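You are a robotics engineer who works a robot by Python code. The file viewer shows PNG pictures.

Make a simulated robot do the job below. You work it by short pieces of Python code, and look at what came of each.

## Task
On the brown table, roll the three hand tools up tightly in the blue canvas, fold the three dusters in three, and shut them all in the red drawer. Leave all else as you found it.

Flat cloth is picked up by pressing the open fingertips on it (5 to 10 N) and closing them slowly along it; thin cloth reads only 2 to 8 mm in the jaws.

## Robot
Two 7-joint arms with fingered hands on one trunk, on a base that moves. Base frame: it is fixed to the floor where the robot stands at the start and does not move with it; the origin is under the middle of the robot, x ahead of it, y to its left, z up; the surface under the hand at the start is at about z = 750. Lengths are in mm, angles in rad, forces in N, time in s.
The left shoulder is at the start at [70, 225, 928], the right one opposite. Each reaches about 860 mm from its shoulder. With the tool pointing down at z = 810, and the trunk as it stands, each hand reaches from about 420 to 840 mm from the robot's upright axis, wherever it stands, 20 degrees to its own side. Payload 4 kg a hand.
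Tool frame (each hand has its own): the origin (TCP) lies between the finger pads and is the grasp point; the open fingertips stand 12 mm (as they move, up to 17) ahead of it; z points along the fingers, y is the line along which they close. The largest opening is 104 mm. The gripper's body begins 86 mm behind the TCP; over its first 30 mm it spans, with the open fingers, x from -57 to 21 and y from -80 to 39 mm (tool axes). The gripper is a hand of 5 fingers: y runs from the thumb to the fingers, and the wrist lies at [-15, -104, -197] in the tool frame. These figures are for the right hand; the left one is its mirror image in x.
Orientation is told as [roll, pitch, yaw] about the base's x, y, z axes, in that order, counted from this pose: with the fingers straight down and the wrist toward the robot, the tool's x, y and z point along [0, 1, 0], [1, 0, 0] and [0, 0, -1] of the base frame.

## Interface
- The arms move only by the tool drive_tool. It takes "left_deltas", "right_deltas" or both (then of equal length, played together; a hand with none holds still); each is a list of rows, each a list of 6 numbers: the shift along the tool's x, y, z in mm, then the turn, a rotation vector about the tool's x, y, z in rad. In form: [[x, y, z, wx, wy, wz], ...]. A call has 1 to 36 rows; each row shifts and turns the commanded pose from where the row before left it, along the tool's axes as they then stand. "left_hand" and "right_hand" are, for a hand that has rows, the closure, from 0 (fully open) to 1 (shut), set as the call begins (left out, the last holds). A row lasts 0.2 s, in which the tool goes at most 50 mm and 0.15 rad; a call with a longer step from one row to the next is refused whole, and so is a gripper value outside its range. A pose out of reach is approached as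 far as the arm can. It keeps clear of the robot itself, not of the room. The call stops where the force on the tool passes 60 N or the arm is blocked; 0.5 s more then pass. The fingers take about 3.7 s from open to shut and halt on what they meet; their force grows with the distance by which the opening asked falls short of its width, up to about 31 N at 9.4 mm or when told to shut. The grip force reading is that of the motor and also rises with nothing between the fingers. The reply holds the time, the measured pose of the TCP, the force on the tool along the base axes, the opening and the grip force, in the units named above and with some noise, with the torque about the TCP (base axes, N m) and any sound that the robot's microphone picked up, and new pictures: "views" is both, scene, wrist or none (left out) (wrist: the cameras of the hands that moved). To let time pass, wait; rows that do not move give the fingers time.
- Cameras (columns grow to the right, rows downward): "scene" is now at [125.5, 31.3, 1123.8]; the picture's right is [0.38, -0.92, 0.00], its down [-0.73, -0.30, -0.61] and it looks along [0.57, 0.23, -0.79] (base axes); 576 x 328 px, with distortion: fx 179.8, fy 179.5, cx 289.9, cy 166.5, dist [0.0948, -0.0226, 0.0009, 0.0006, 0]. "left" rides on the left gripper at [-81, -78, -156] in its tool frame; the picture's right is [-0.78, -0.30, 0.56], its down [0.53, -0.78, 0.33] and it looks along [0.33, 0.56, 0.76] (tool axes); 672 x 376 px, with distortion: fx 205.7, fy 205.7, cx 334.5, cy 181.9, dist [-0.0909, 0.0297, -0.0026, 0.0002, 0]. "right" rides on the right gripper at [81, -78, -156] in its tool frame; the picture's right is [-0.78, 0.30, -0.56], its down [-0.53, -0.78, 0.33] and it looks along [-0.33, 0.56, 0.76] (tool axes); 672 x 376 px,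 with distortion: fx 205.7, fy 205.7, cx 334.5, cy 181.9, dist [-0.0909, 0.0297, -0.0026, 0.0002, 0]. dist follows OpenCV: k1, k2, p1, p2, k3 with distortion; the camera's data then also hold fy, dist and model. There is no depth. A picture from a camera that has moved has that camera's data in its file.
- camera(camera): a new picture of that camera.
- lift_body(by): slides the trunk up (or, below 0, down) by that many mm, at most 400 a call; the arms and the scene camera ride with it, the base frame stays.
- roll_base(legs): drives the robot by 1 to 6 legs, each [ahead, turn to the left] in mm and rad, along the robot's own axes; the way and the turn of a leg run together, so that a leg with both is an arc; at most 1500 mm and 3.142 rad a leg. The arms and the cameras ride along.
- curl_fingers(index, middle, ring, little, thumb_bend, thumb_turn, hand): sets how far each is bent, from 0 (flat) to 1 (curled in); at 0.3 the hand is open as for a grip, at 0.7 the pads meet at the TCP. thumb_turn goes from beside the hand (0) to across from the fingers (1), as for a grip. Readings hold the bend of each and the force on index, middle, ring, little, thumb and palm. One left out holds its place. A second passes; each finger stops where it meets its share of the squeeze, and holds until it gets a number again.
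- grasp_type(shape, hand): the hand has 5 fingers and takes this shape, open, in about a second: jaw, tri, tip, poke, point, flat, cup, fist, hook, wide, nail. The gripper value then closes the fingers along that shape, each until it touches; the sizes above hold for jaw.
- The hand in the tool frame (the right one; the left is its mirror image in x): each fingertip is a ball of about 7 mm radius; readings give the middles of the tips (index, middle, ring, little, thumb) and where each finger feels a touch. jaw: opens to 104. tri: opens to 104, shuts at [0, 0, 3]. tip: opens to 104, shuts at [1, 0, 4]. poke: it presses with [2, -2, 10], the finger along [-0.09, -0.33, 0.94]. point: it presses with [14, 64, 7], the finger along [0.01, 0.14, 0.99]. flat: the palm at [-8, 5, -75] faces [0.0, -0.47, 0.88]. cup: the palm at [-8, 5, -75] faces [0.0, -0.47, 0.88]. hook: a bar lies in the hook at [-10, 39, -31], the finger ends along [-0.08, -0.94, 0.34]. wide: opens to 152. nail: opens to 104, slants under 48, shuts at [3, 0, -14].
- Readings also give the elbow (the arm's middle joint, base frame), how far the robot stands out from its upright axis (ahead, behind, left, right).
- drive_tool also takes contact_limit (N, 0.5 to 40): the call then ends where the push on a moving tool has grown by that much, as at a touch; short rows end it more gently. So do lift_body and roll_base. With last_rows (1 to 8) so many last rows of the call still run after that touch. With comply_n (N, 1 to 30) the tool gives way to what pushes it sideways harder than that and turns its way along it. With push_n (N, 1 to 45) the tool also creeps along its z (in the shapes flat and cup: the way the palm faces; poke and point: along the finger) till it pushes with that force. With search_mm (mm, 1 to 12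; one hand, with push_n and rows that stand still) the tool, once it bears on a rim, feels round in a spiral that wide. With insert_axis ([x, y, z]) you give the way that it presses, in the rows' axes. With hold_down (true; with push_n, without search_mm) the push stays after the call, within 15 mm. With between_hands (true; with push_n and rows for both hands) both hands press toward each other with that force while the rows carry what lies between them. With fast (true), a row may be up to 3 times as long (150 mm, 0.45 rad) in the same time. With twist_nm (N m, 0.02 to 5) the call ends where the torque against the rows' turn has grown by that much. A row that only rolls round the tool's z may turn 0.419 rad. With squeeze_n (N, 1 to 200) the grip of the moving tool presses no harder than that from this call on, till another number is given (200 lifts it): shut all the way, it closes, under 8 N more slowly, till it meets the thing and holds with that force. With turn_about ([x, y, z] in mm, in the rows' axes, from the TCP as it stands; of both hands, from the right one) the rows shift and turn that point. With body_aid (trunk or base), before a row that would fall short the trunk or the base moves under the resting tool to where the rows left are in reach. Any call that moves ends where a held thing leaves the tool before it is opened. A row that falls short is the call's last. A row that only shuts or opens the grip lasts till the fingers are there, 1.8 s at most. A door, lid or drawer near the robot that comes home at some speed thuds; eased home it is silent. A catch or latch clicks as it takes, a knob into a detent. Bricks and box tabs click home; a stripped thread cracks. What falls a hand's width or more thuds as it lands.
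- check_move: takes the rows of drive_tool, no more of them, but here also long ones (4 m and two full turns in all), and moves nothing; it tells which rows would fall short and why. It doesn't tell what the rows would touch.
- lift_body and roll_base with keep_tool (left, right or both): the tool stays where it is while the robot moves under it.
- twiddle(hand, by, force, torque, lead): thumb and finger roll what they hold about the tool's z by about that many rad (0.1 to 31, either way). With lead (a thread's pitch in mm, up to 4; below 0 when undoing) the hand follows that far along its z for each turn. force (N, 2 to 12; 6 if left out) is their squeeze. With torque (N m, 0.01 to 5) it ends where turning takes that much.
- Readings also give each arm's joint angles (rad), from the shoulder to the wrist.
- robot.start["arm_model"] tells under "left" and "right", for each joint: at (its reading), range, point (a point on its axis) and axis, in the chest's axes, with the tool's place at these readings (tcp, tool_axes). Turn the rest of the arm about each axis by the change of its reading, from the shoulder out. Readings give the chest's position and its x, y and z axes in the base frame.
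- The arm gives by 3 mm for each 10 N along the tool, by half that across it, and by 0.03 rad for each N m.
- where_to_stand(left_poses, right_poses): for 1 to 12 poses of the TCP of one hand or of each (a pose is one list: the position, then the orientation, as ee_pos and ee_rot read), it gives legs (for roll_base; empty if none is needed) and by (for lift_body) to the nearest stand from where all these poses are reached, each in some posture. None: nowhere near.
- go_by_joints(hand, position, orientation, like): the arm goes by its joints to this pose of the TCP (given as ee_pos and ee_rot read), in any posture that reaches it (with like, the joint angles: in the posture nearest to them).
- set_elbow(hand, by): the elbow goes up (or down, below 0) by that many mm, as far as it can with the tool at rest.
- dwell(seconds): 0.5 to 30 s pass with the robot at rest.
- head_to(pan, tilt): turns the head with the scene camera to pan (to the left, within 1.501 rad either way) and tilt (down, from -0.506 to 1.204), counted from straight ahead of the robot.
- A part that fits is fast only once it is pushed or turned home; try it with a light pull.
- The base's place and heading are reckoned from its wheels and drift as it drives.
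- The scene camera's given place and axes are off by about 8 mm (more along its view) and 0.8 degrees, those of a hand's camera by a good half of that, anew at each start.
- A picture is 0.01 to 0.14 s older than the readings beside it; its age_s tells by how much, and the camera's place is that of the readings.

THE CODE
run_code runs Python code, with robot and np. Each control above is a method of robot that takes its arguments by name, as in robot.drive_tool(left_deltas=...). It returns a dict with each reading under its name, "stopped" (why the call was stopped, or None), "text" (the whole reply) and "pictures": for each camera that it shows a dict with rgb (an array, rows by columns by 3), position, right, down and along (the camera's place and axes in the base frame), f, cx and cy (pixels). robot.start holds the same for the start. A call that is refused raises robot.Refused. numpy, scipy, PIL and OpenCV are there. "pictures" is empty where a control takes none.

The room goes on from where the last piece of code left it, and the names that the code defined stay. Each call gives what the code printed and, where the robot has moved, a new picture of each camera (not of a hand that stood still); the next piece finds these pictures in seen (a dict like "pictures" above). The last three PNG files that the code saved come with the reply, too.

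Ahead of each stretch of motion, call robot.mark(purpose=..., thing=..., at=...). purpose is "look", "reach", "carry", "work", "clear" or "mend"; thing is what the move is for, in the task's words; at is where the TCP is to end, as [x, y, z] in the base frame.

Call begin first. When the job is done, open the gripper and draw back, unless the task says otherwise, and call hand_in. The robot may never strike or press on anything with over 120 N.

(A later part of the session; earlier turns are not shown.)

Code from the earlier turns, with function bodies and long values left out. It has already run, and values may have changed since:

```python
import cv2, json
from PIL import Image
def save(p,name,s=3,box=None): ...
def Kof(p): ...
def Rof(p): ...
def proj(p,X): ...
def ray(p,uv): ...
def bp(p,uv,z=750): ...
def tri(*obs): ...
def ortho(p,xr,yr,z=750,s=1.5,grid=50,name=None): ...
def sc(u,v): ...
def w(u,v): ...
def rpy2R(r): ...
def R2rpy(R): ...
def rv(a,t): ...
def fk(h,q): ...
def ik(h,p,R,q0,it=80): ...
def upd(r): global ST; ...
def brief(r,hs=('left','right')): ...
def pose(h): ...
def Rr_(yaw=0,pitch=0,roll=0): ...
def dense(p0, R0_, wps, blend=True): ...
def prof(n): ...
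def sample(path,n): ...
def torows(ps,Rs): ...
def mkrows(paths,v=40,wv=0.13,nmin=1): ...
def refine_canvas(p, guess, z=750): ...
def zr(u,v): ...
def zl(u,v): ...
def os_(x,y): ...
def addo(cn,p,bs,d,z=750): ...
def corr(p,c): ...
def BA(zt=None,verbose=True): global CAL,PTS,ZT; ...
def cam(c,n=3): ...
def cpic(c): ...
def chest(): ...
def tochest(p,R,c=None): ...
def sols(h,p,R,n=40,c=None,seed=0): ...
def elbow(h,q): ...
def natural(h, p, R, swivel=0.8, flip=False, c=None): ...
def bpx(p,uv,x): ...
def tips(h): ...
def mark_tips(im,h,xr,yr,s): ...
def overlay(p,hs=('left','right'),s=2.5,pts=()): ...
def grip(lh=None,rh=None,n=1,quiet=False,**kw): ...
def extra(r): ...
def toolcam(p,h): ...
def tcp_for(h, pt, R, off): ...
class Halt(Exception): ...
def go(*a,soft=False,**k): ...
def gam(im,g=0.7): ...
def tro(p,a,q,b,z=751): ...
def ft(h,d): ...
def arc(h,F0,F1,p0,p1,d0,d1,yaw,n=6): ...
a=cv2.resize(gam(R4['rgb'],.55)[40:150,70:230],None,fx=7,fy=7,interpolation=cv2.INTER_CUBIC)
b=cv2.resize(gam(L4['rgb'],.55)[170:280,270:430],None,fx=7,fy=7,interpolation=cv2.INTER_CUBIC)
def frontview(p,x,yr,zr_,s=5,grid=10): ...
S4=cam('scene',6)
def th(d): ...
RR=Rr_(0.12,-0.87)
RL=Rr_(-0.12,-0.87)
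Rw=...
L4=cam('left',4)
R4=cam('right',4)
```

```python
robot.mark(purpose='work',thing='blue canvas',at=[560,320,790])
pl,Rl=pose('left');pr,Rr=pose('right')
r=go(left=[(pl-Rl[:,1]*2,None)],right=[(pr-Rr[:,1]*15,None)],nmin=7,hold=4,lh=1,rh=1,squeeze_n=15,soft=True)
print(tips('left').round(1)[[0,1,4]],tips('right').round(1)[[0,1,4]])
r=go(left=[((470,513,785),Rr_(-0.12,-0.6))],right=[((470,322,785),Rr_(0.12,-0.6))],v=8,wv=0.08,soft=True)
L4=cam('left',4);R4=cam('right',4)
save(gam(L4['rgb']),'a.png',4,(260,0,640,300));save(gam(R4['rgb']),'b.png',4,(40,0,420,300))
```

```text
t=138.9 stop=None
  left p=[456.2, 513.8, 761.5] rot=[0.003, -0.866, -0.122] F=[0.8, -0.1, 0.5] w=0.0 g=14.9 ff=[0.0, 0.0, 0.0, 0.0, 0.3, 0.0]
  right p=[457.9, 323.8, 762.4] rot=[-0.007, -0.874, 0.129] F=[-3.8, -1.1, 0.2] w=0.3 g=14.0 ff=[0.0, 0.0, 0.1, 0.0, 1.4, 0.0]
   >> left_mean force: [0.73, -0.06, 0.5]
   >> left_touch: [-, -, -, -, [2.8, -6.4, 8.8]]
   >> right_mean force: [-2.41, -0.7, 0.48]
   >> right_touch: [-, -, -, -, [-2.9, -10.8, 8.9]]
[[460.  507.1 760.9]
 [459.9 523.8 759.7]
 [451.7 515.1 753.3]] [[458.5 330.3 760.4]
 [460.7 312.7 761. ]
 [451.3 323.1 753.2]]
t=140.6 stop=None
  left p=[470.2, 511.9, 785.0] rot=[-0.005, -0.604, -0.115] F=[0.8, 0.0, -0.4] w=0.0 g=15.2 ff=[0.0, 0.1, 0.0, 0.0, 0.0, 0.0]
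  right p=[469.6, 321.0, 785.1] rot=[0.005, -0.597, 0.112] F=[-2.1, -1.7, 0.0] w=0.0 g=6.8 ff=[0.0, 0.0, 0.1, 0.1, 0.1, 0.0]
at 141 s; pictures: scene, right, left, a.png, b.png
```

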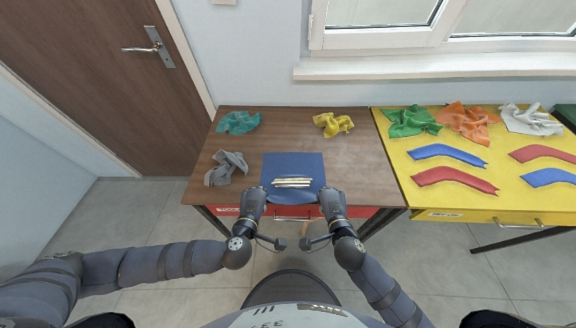

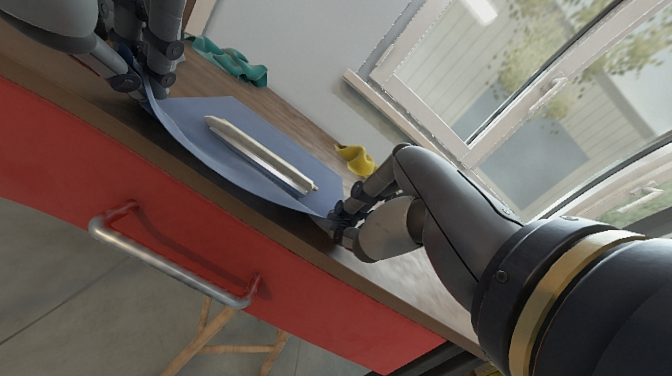

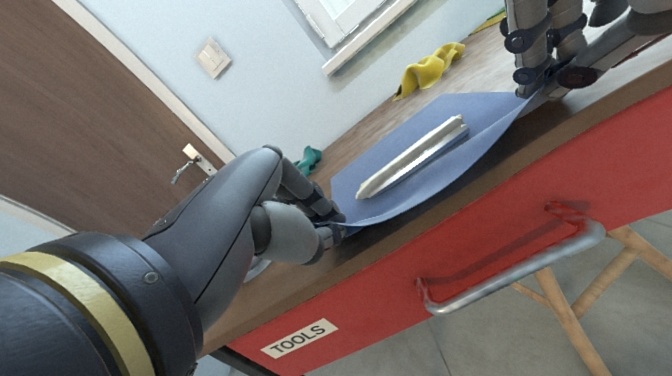

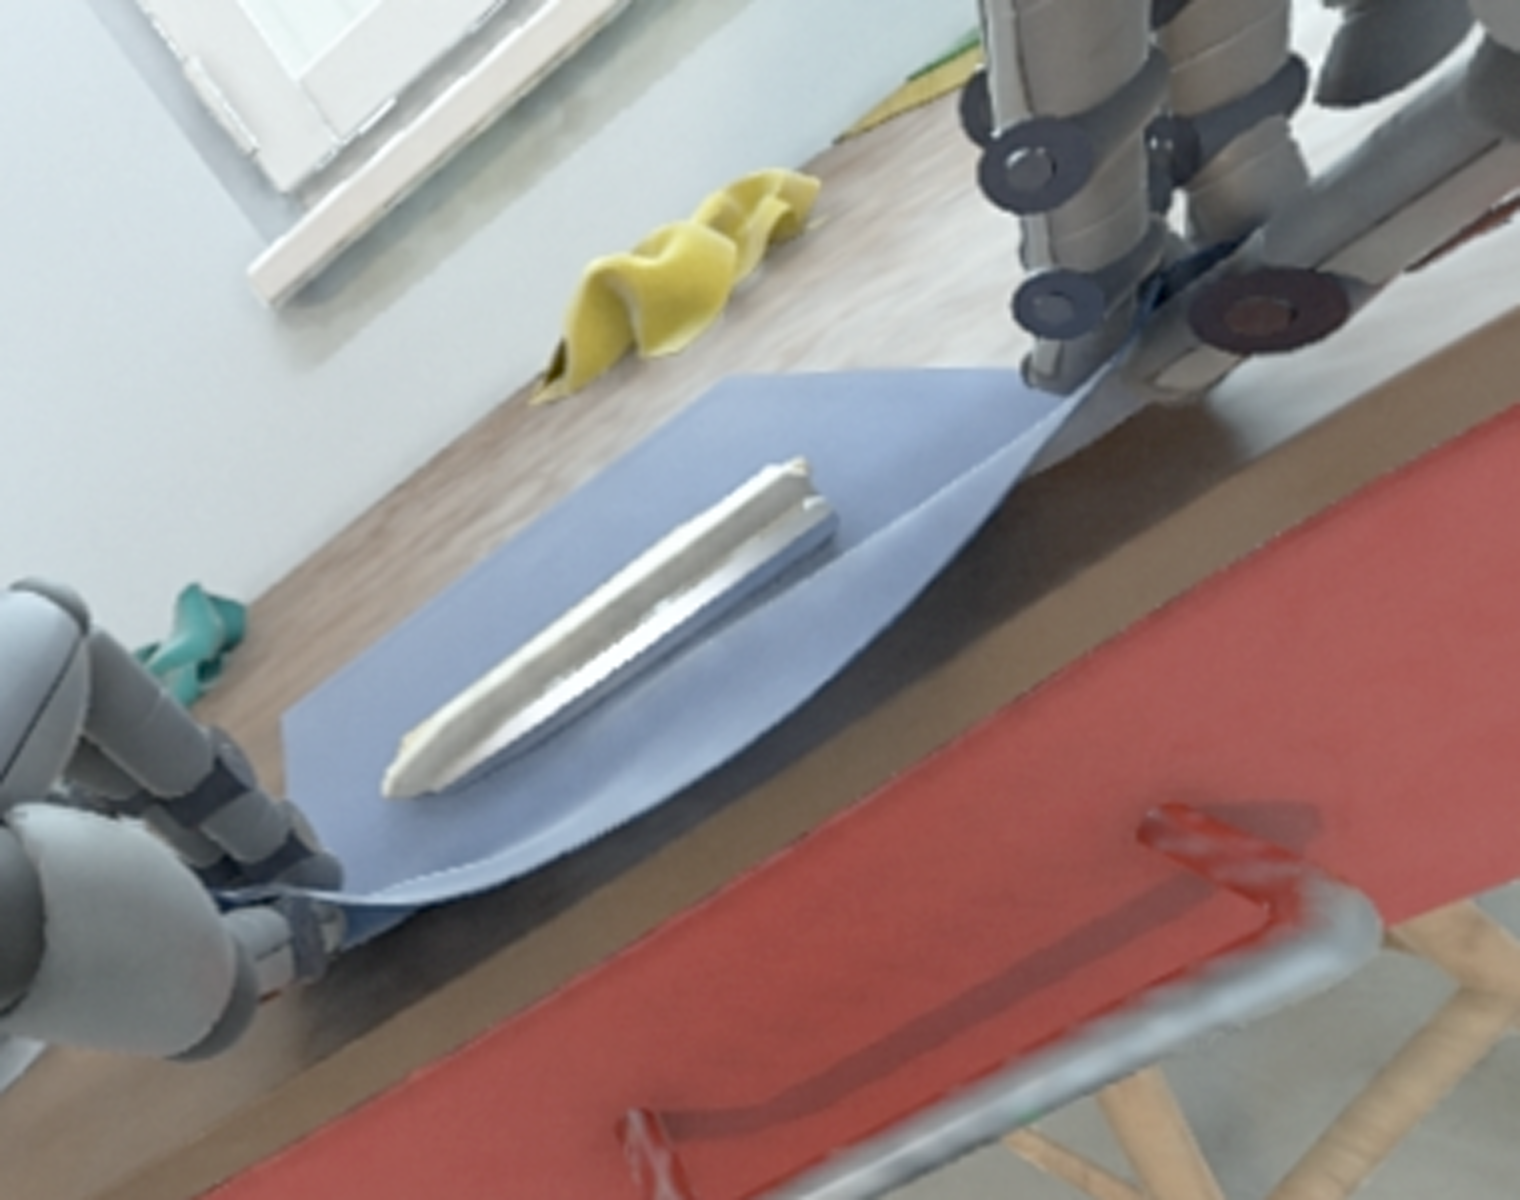

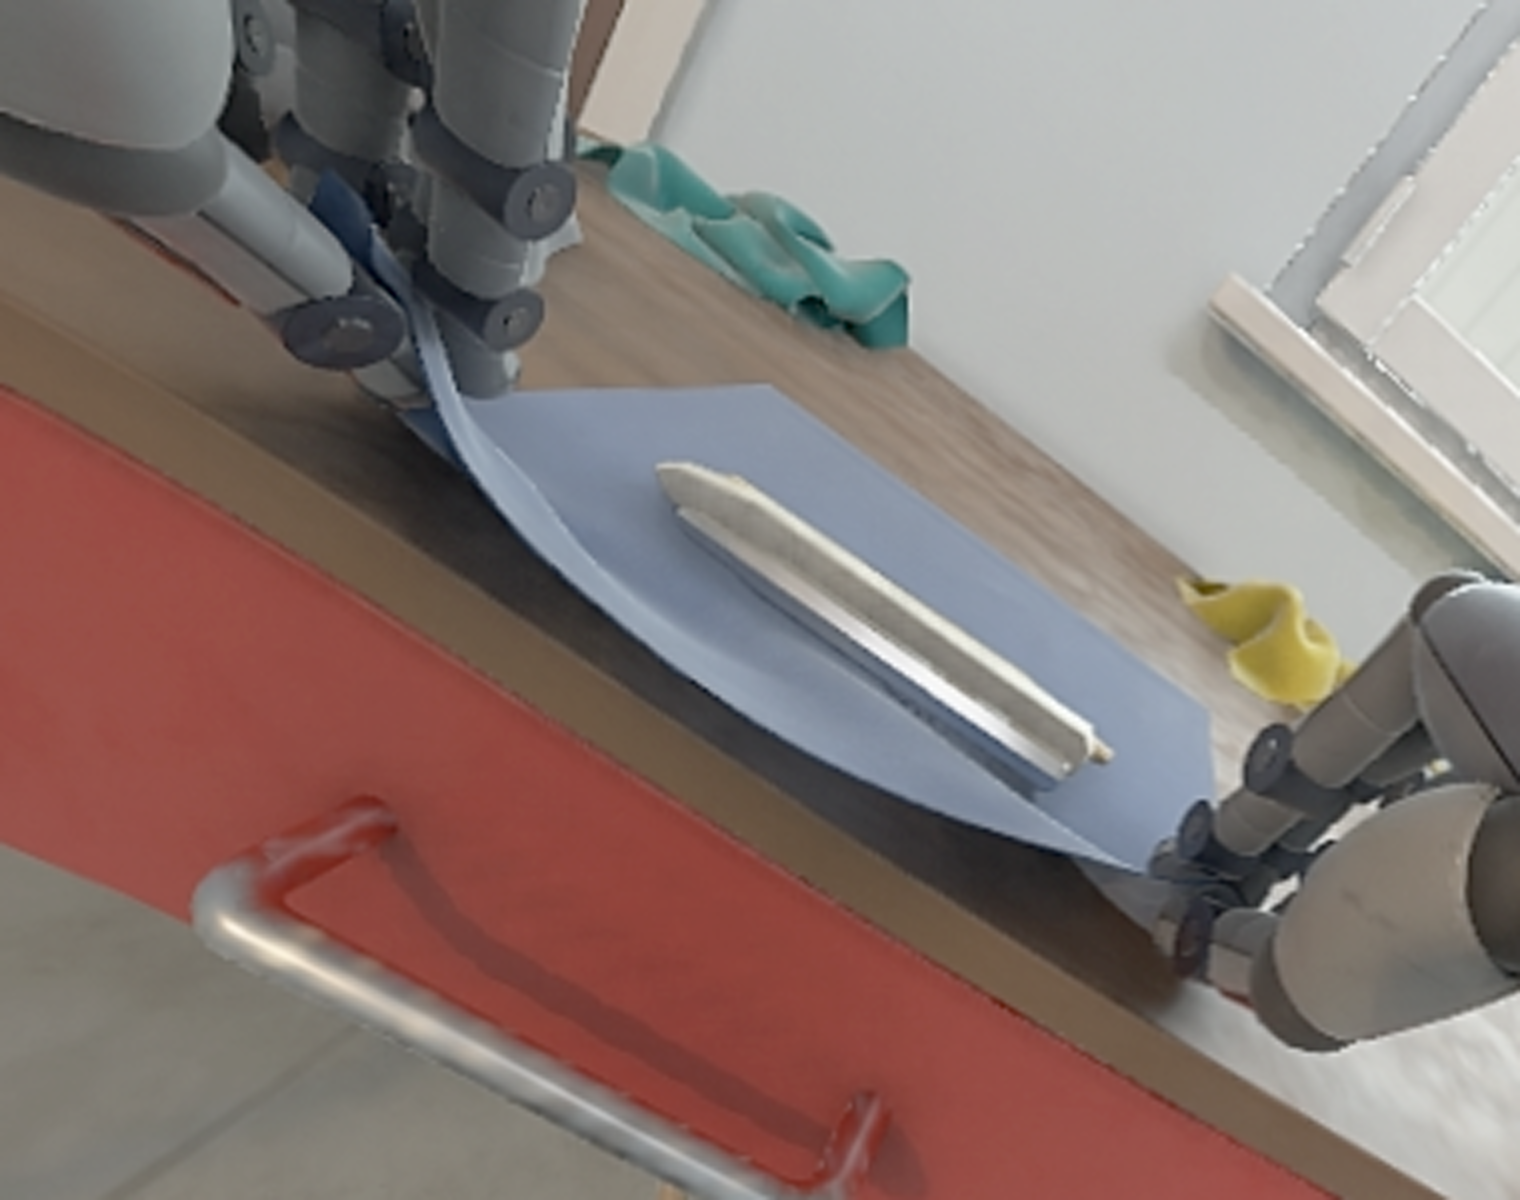

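```python
robot.mark(purpose='work',thing='blue canvas',at=[584,317,768])
pts=[(488,808,-0.35),(522,822,-0.05),(558,812,0.25),(578,788,0.45),(584,768,0.5)]
Lw=[((x,516,z),Rr_(-0.12,p)) for x,z,p in pts];Rw=[((x,317,z),Rr_(0.12,p)) for x,z,p in pts]
c=go(left=Lw,right=Rw,check=True)
r=go(left=Lw,right=Rw,v=14,wv=0.1,soft=True)
L4=cam('left',4);R4=cam('right',4);S4=cam('scene',4)
save(gam(L4['rgb']),'a.png',4,(260,0,640,330));save(gam(R4['rgb']),'b.png',4,(40,0,420,330));ortho(S4,(440,740),(240,600),z=760,s=3,grid=20,name='c.png');
```

```text
11 rows: every row is in reach
left fingertips at the last pose, as now bent (base frame): [[585.0, 514.0, 763.0], [584.0, 528.0, 765.0], [587.0, 543.0, 767.0], [597.0, 558.0, 778.0], [578.0, 519.0, 770.0]]
right fingertips at the last pose, as now bent (base frame): [[580.0, 323.0, 767.0], [583.0, 307.0, 766.0], [587.0, 291.0, 768.0], [597.0, 276.0, 778.0], [573.0, 315.0, 772.0]]
t=144.9 stop=None
  left p=[583.5, 515.8, 767.3] rot=[-0.002, 0.504, -0.126] F=[1.6, -2.0, -0.1] w=0.0 g=15.0 ff=[0.0, 0.0, 0.0, 0.1, 0.0, 0.1]
  right p=[584.3, 317.2, 768.1] rot=[-0.009, 0.492, 0.119] F=[-1.5, -1.5, 0.3] w=0.0 g=6.5 ff=[0.0, 0.0, 0.0, 0.1, 0.0, 0.0]
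at 145 s; pictures: scene, right, left, a.png, b.png, c.png
```

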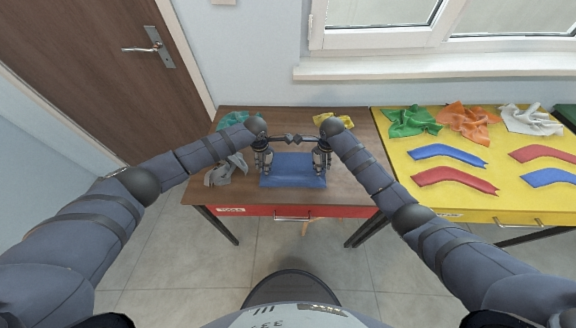

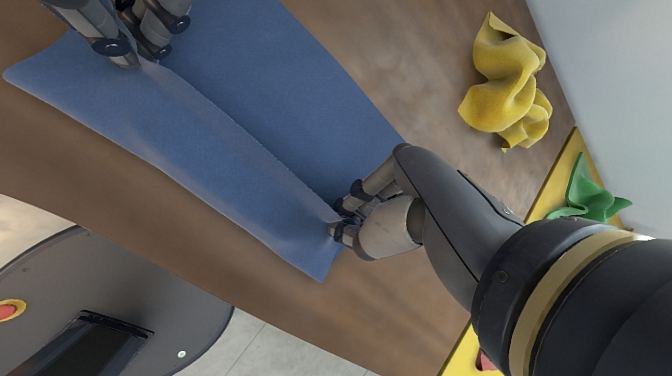

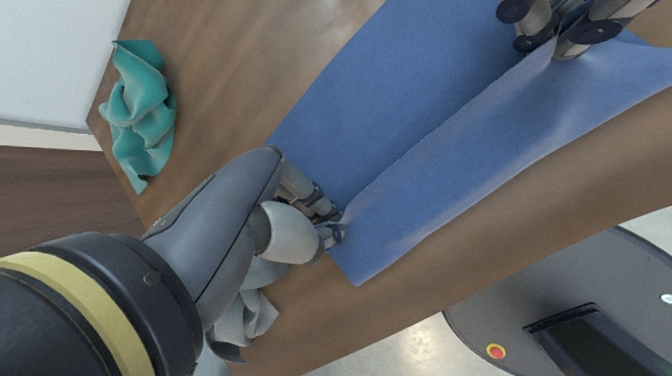

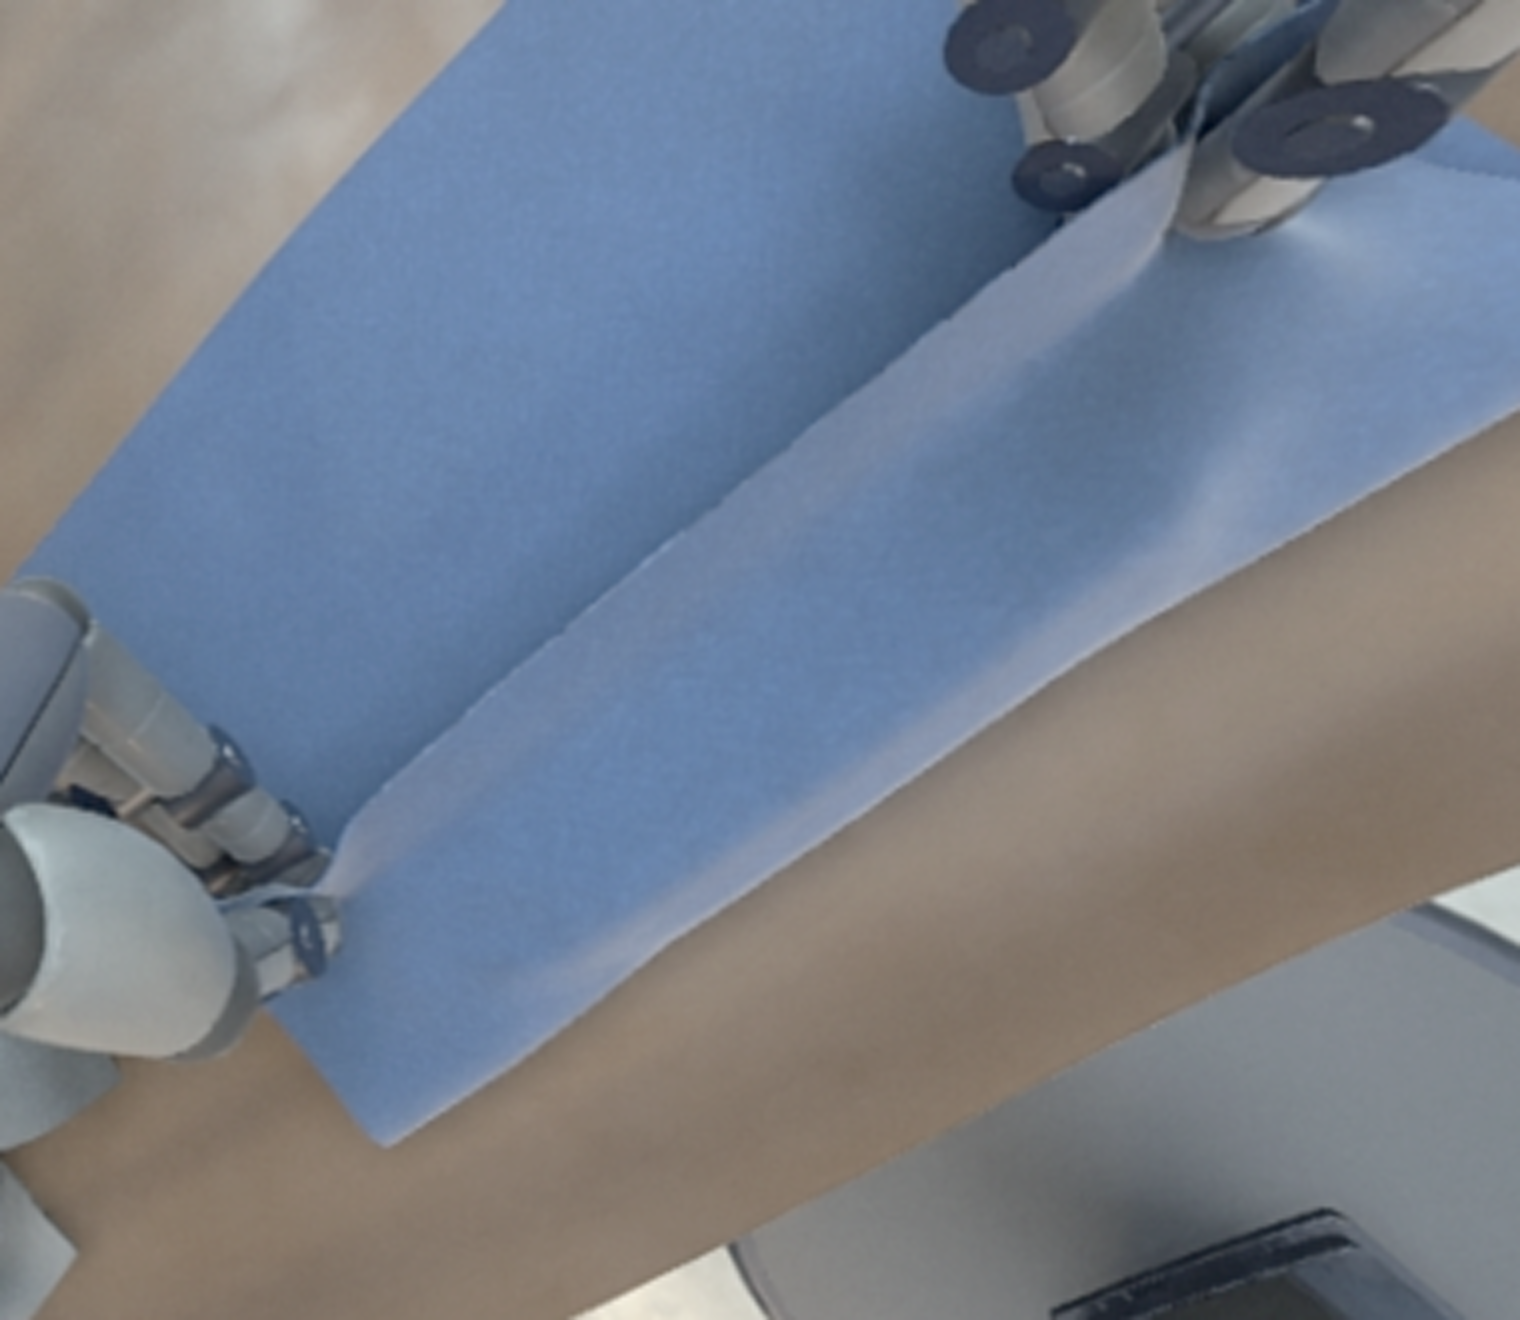

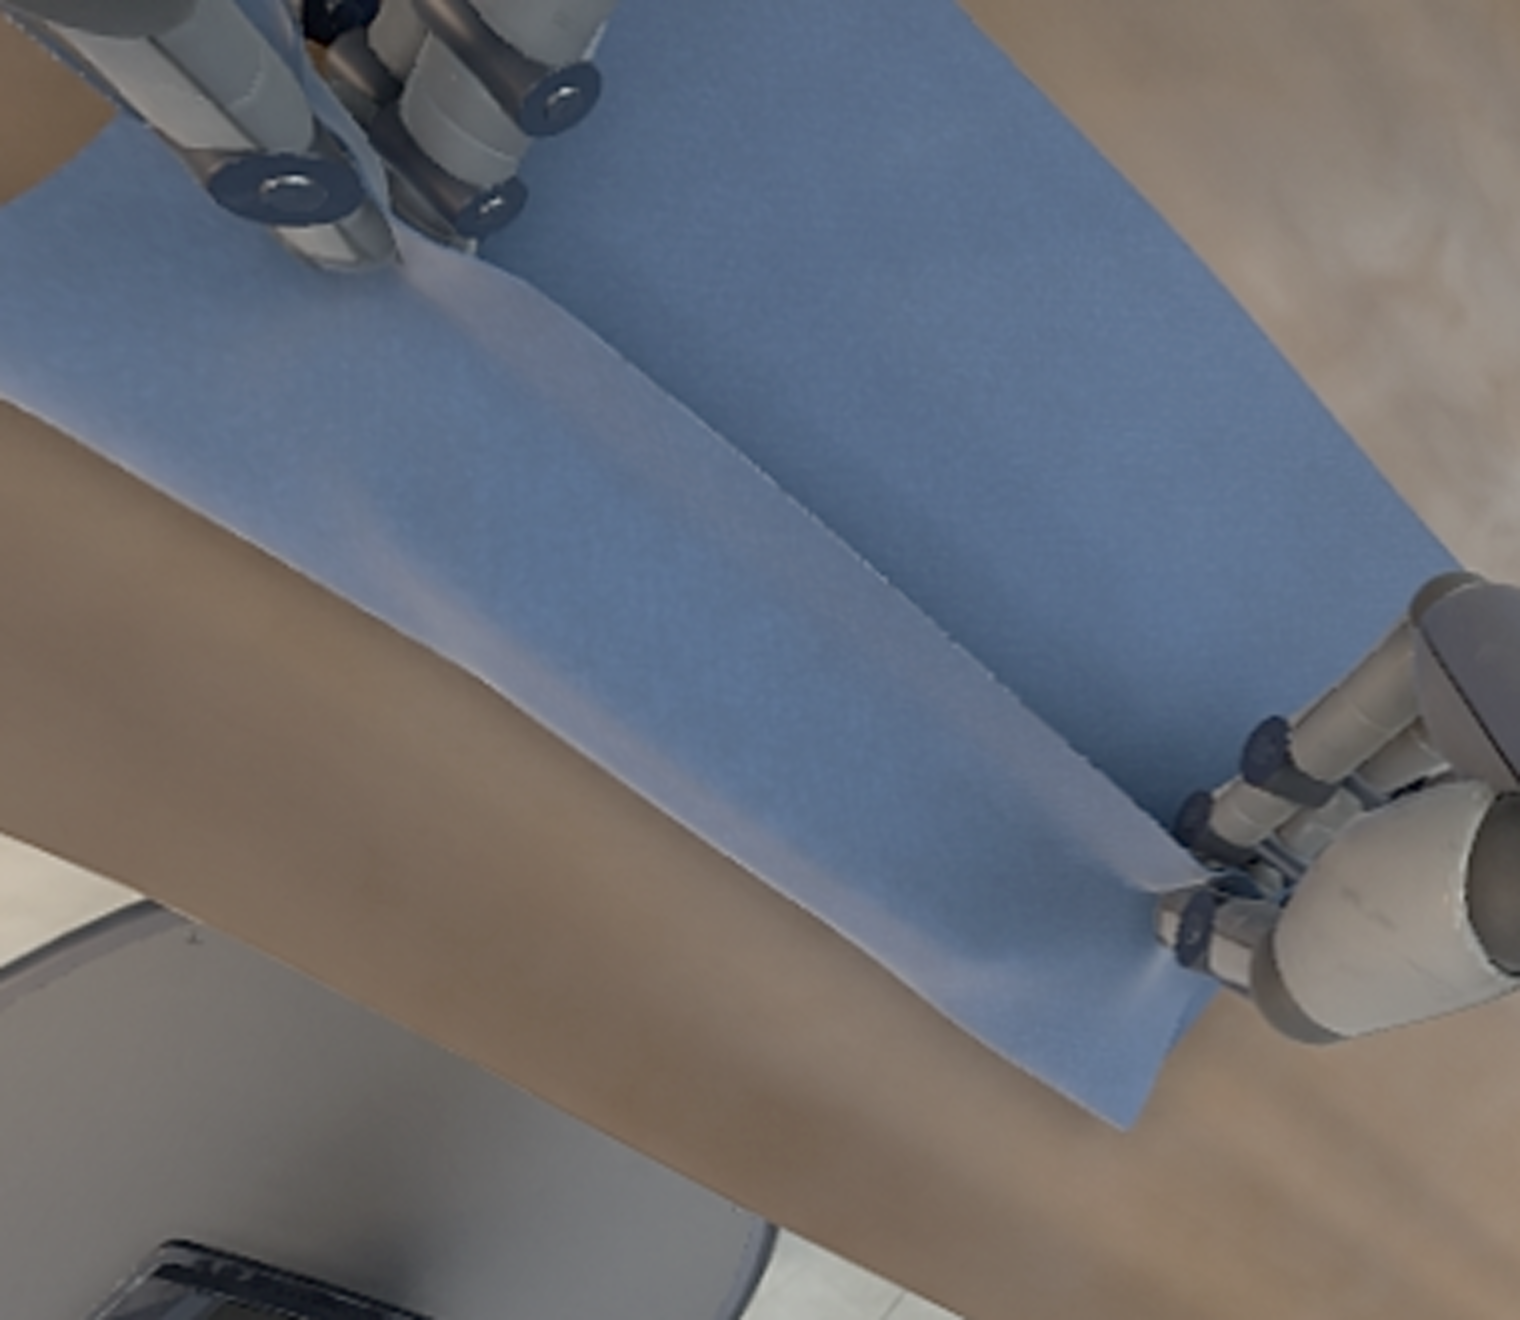

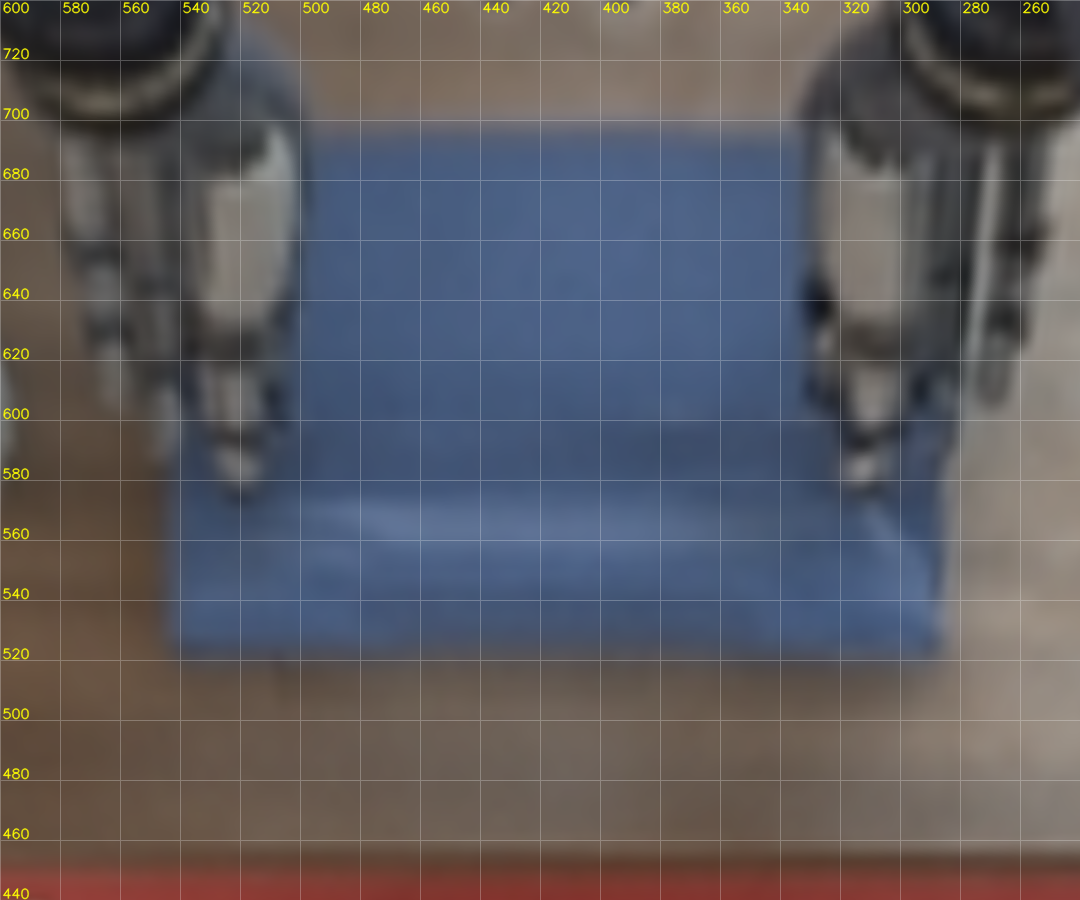

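```python
robot.mark(purpose='clear',thing='blue canvas',at=[615,317,805])
r=go(left=[((588,516,770),None)],right=[((588,317,770),None)],lh=0.84,rh=0.84,nmin=3,hold=1,quiet=True,soft=True,squeeze_n=200)
r=go(left=[((612,516,771),None),((622,518,785),Rr_(-0.14,0.4)),((615,520,812),Rr_(-0.16,0.25))],right=[((612,317,771),None),((622,315,785),Rr_(0.14,0.4)),((615,313,812),Rr_(0.16,0.25))],v=14,soft=True)
L4=cam('left',4);R4=cam('right',4);S4=cam('scene',4)
def og(p,*a,**k):
    q=dict(p);q['rgb']=gam(p['rgb'],.7);return ortho(q,*a,**k)
og(L4,(480,720),(260,580),z=760,s=4,grid=20,name='a.png');og(R4,(480,720),(260,580),z=760,s=4,grid=20,name='b.png');
```

```text
t=148.0 stop=None
  left p=[615.0, 519.3, 812.6] rot=[0.003, 0.246, -0.161] F=[1.2, -0.7, 0.0] w=16.1 g=0.0 ff=[0.1, 0.0, 0.1, 0.0, 0.1, 0.0]
  right p=[615.1, 312.3, 812.4] rot=[0.0, 0.255, 0.152] F=[1.1, -0.4, -0.2] w=16.7 g=0.0 ff=[0.0, 0.0, 0.0, 0.0, 0.1, 0.0]
at 148 s; pictures: scene, right, left, a.png, b.png
```

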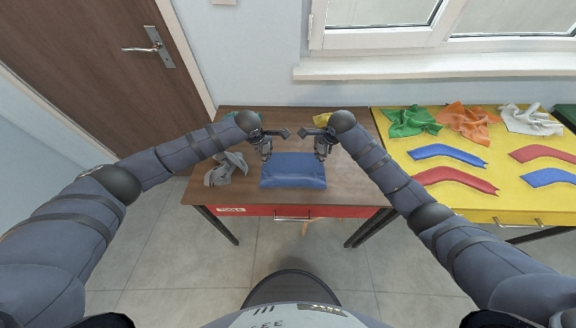

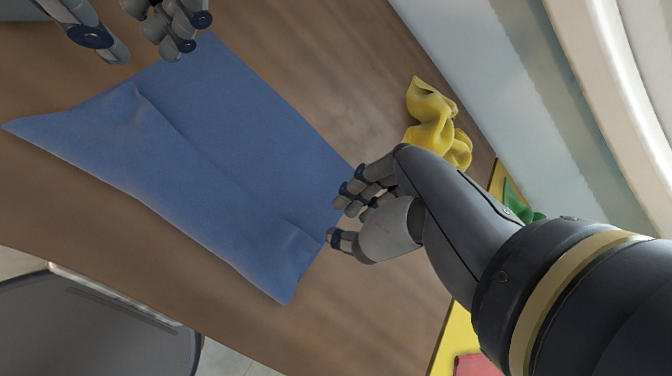

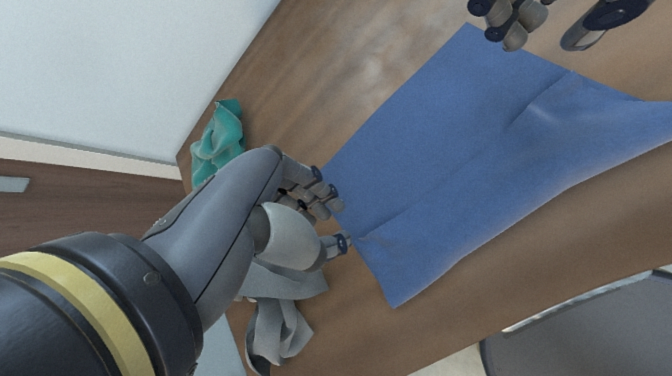

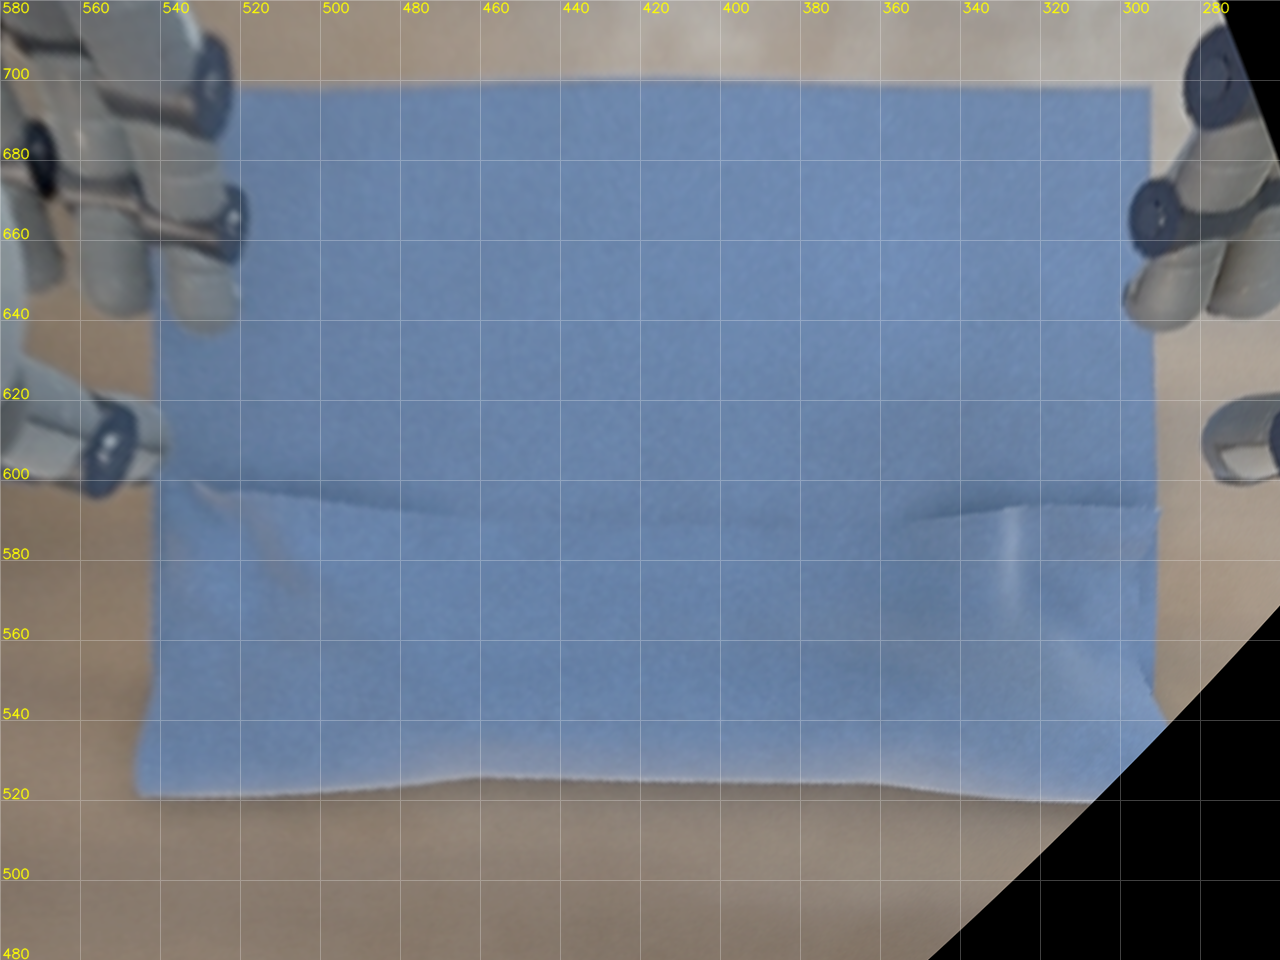

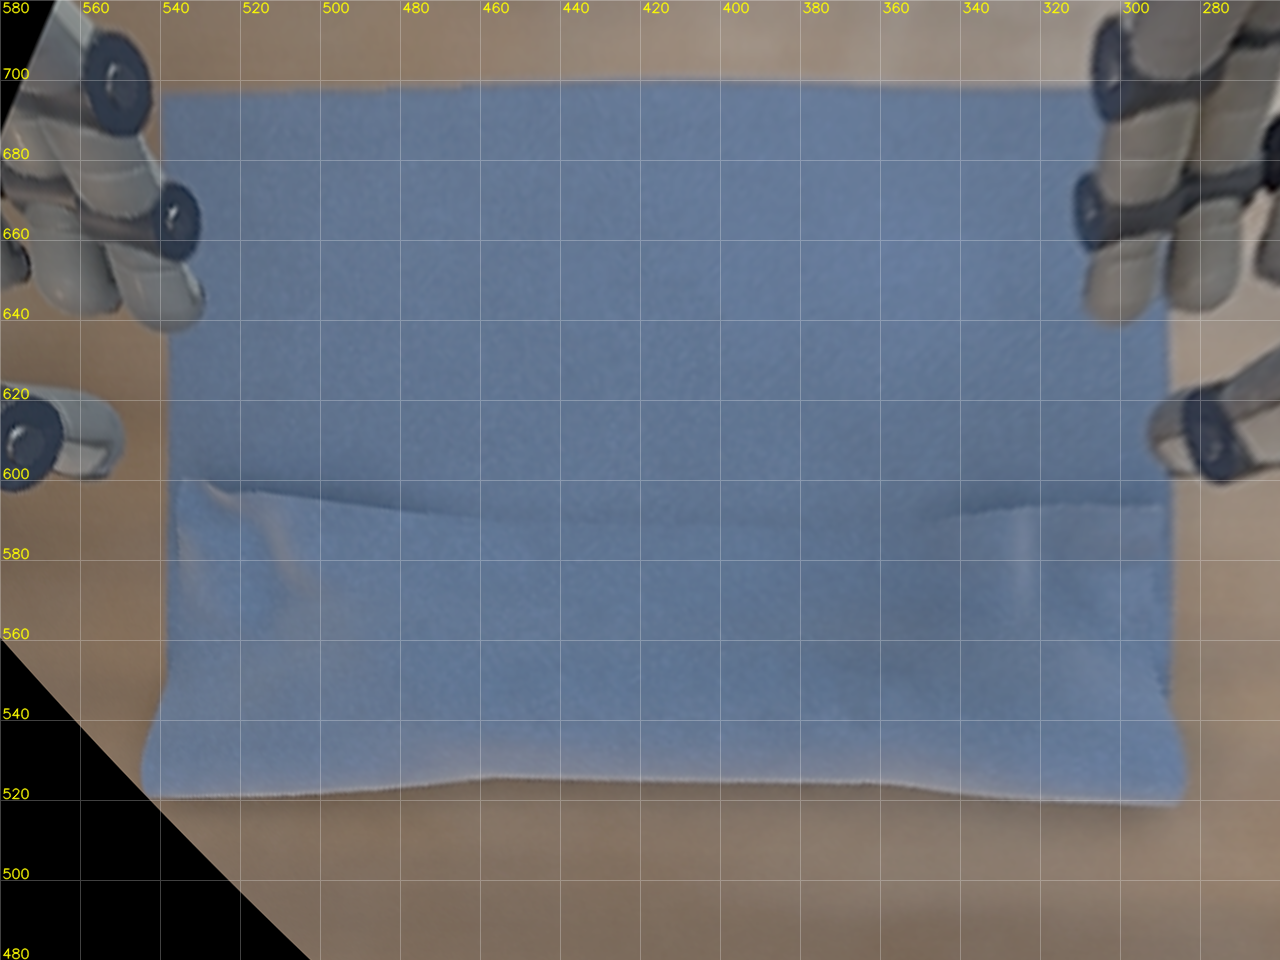

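```python
robot.mark(purpose='reach',thing='blue canvas with the hand tools',at=[545,408,762])
r=upd(robot.roll_base(legs=[[85,0]],keep_tool='both'));brief(r);print(r['robot x, y, heading'])
RG=Rr_(0.0,-0.04)
Rw=[((630,250,812),Rr_(0.8,-0.2)),((640,205,790),Rr_(1.5,-0.55))]
Lw=[((600,505,812),Rr_(-0.1,0.15)),((545,408,797),RG)]
c=go(left=Lw,right=Rw,check=True)
if 'every row' in c['text']:
    r=go(left=Lw,right=Rw,lh=0.53,v=30)
    print(tips('left').round(1))
    L4=cam('left',4);R4=cam('right',4)
    Image.fromarray(mark_tips(og(L4,(480,720),(260,580),z=760,s=3,grid=20),'left',(480,720),(260,580),3)).save('a.png')
    save(gam(R4['rgb']),'b.png',5,(150,60,400,280))
```

```text
t=150.6 stop=None
  left p=[612.7, 521.4, 812.2] rot=[0.004, 0.25, -0.157] F=[1.5, -1.1, -1.0] w=16.1 g=0.1 ff=[0.0, 0.0, 0.1, 0.1, 0.0, 0.0]
  right p=[612.8, 313.6, 811.9] rot=[0.0, 0.258, 0.155] F=[-1.6, -2.0, 0.7] w=16.7 g=0.0 ff=[0.1, 0.0, 0.0, 0.1, 0.1, 0.1]
[134.3, 413.9, 0.023]
14 rows: every row is in reach
left fingertips at the last pose, as now bent (base frame): [[560.0, 402.0, 794.0], [561.0, 419.0, 794.0], [561.0, 435.0, 798.0], [562.0, 450.0, 810.0], [529.0, 408.0, 793.0]]
right fingertips at the last pose, as now bent (base frame): [[635.0, 220.0, 795.0], [652.0, 220.0, 795.0], [668.0, 217.0, 799.0], [682.0, 211.0, 810.0], [639.0, 193.0, 779.0]]
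t=153.7 stop=None
  left p=[545.1, 408.1, 796.4] rot=[0.003, -0.038, -0.002] F=[1.9, 0.2, -0.4] w=47.4 g=0.1 ff=[0.0, 0.0, 0.0, 0.1, 0.0, 0.0]
  right p=[639.8, 204.5, 790.4] rot=[0.0, -0.555, 1.499] F=[-0.2, -0.2, 0.4] w=16.7 g=0.0 ff=[0.1, 0.0, 0.1, 0.1, 0.1, 0.0]
[[576.5 402.6 793.1]
 [577.6 419.1 793.3]
 [575.7 434.8 797.3]
 [578.9 451.4 809.7]
 [513.2 407.3 792.3]]
at 154 s; pictures: scene, right, left, a.png, b.png
```

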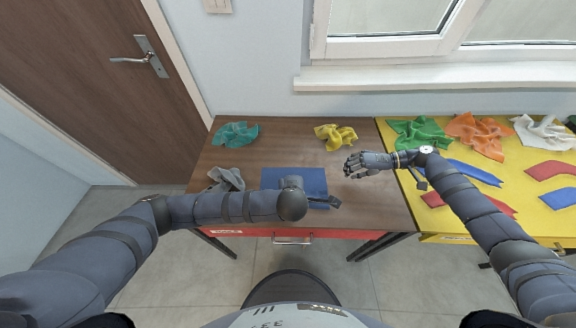

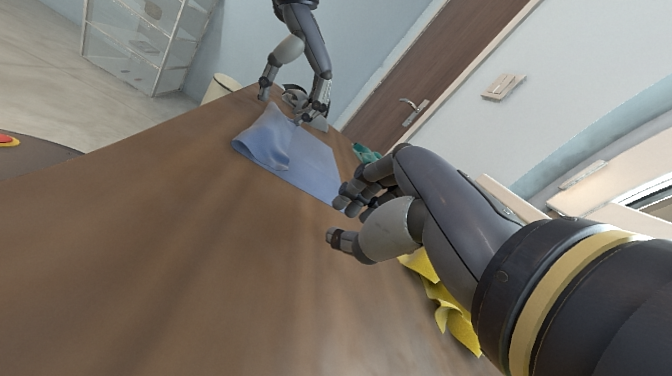

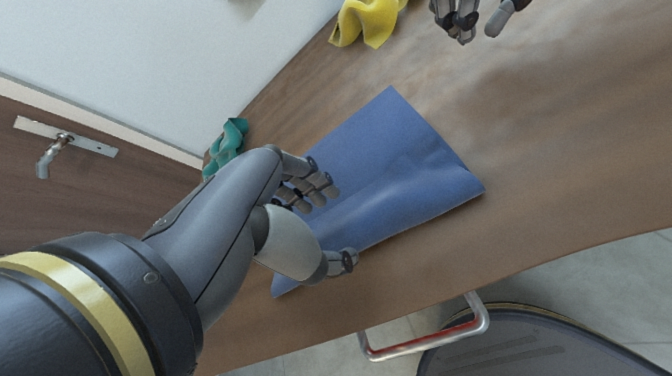

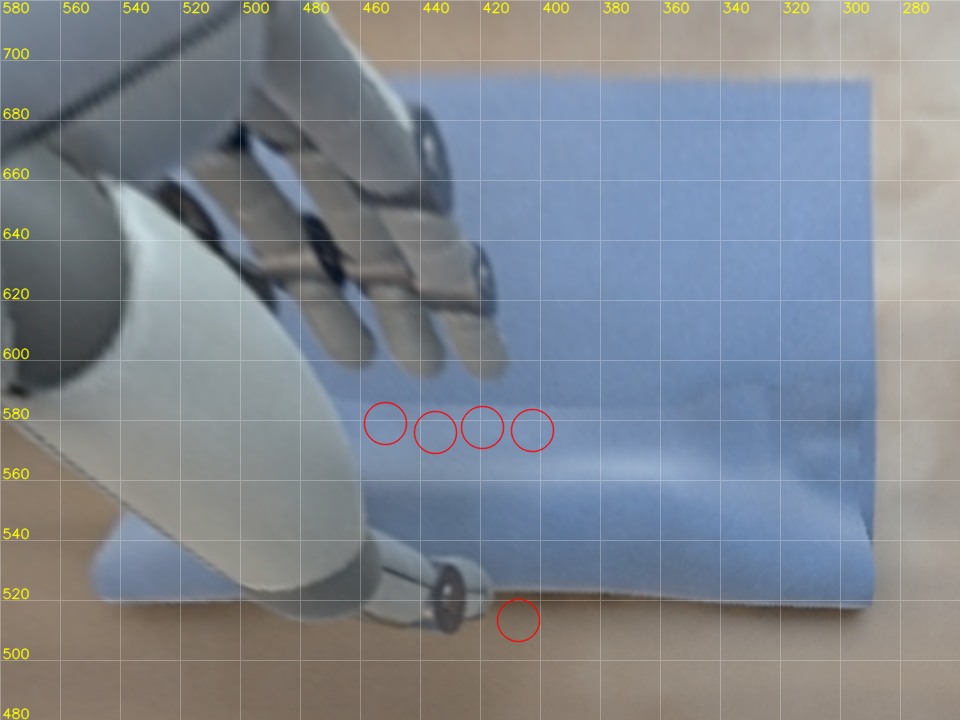

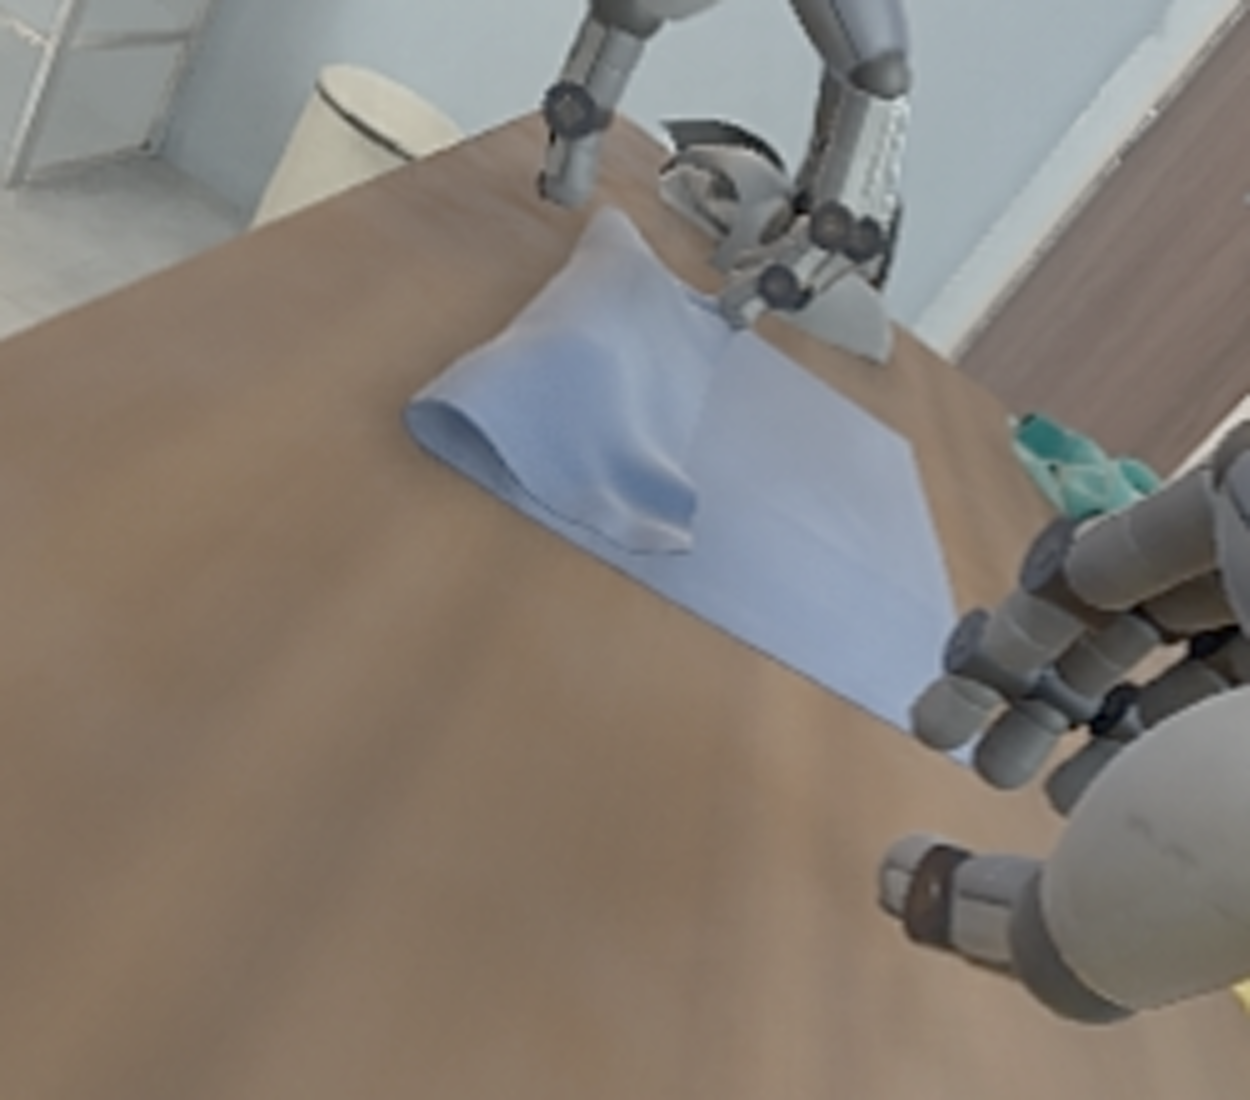

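```python
def look(p,target,fov=25,W=1000,H=700,g=.7):
    a=np.array(target,float)-p['position'];a/=np.linalg.norm(a)
    rt=np.cross(a,[0,0,1.]);rt/=np.linalg.norm(rt);dn=np.cross(a,rt)
    f=W/2/np.tan(np.radians(fov)/2);u,v=np.meshgrid(np.arange(W)-W/2,np.arange(H)-H/2)
    X=p['position']+100*(a+u[...,None]/f*rt+v[...,None]/f*dn)
    uv=np.nan_to_num(proj(p,X),nan=-10).astype(np.float32)
    return cv2.remap(gam(p['rgb'],g),uv[...,0],uv[...,1],cv2.INTER_CUBIC)
def sv(im,n): Image.fromarray(im).save(n)
r=go(left=[((543.5,408,762.6),RG)],v=6)
r=grip(lh=1,n=5,squeeze_n=9)
print(tips('left').round(1))
L4=cam('left',4);R4=cam('right',4)
sv(look(L4,(550,380,760),60),'a.png');sv(look(R4,(560,340,765),30),'b.png')
```

```text
t=155.7 stop=None
  left p=[543.6, 407.9, 763.4] rot=[-0.002, -0.044, 0.004] F=[0.0, 0.2, 2.8] w=47.4 g=0.0 ff=[0.0, 0.0, 0.0, 0.0, 1.9, 0.0]
   >> left_touch: [-, -, -, -, [-4.1, -37.8, 11.9]]
t=158.8 stop=None
  left p=[545.0, 407.8, 766.0] rot=[-0.002, -0.051, 0.003] F=[3.0, 1.0, 6.4] w=26.7 g=8.7 ff=[3.5, 0.6, 0.5, 0.0, 0.7, 0.0]
   >> left_mean force: [1.91, 0.51, 5.14]
   >> left_touch: [[-6.2, 13.7, 6.0], [10.0, 11.4, 5.3], [27.8, 8.2, 5.0], -, [-0.5, -23.0, 4.2]]
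   >> right_mean force: [-0.25, -0.21, 0.42]
[[563.8 401.6 763. ]
 [562.6 418.5 762.8]
 [558.7 435.1 765.9]
 [556.2 450.9 778.6]
 [515.  407.  761.8]]
at 159 s; pictures: scene, left, a.png, b.png
```

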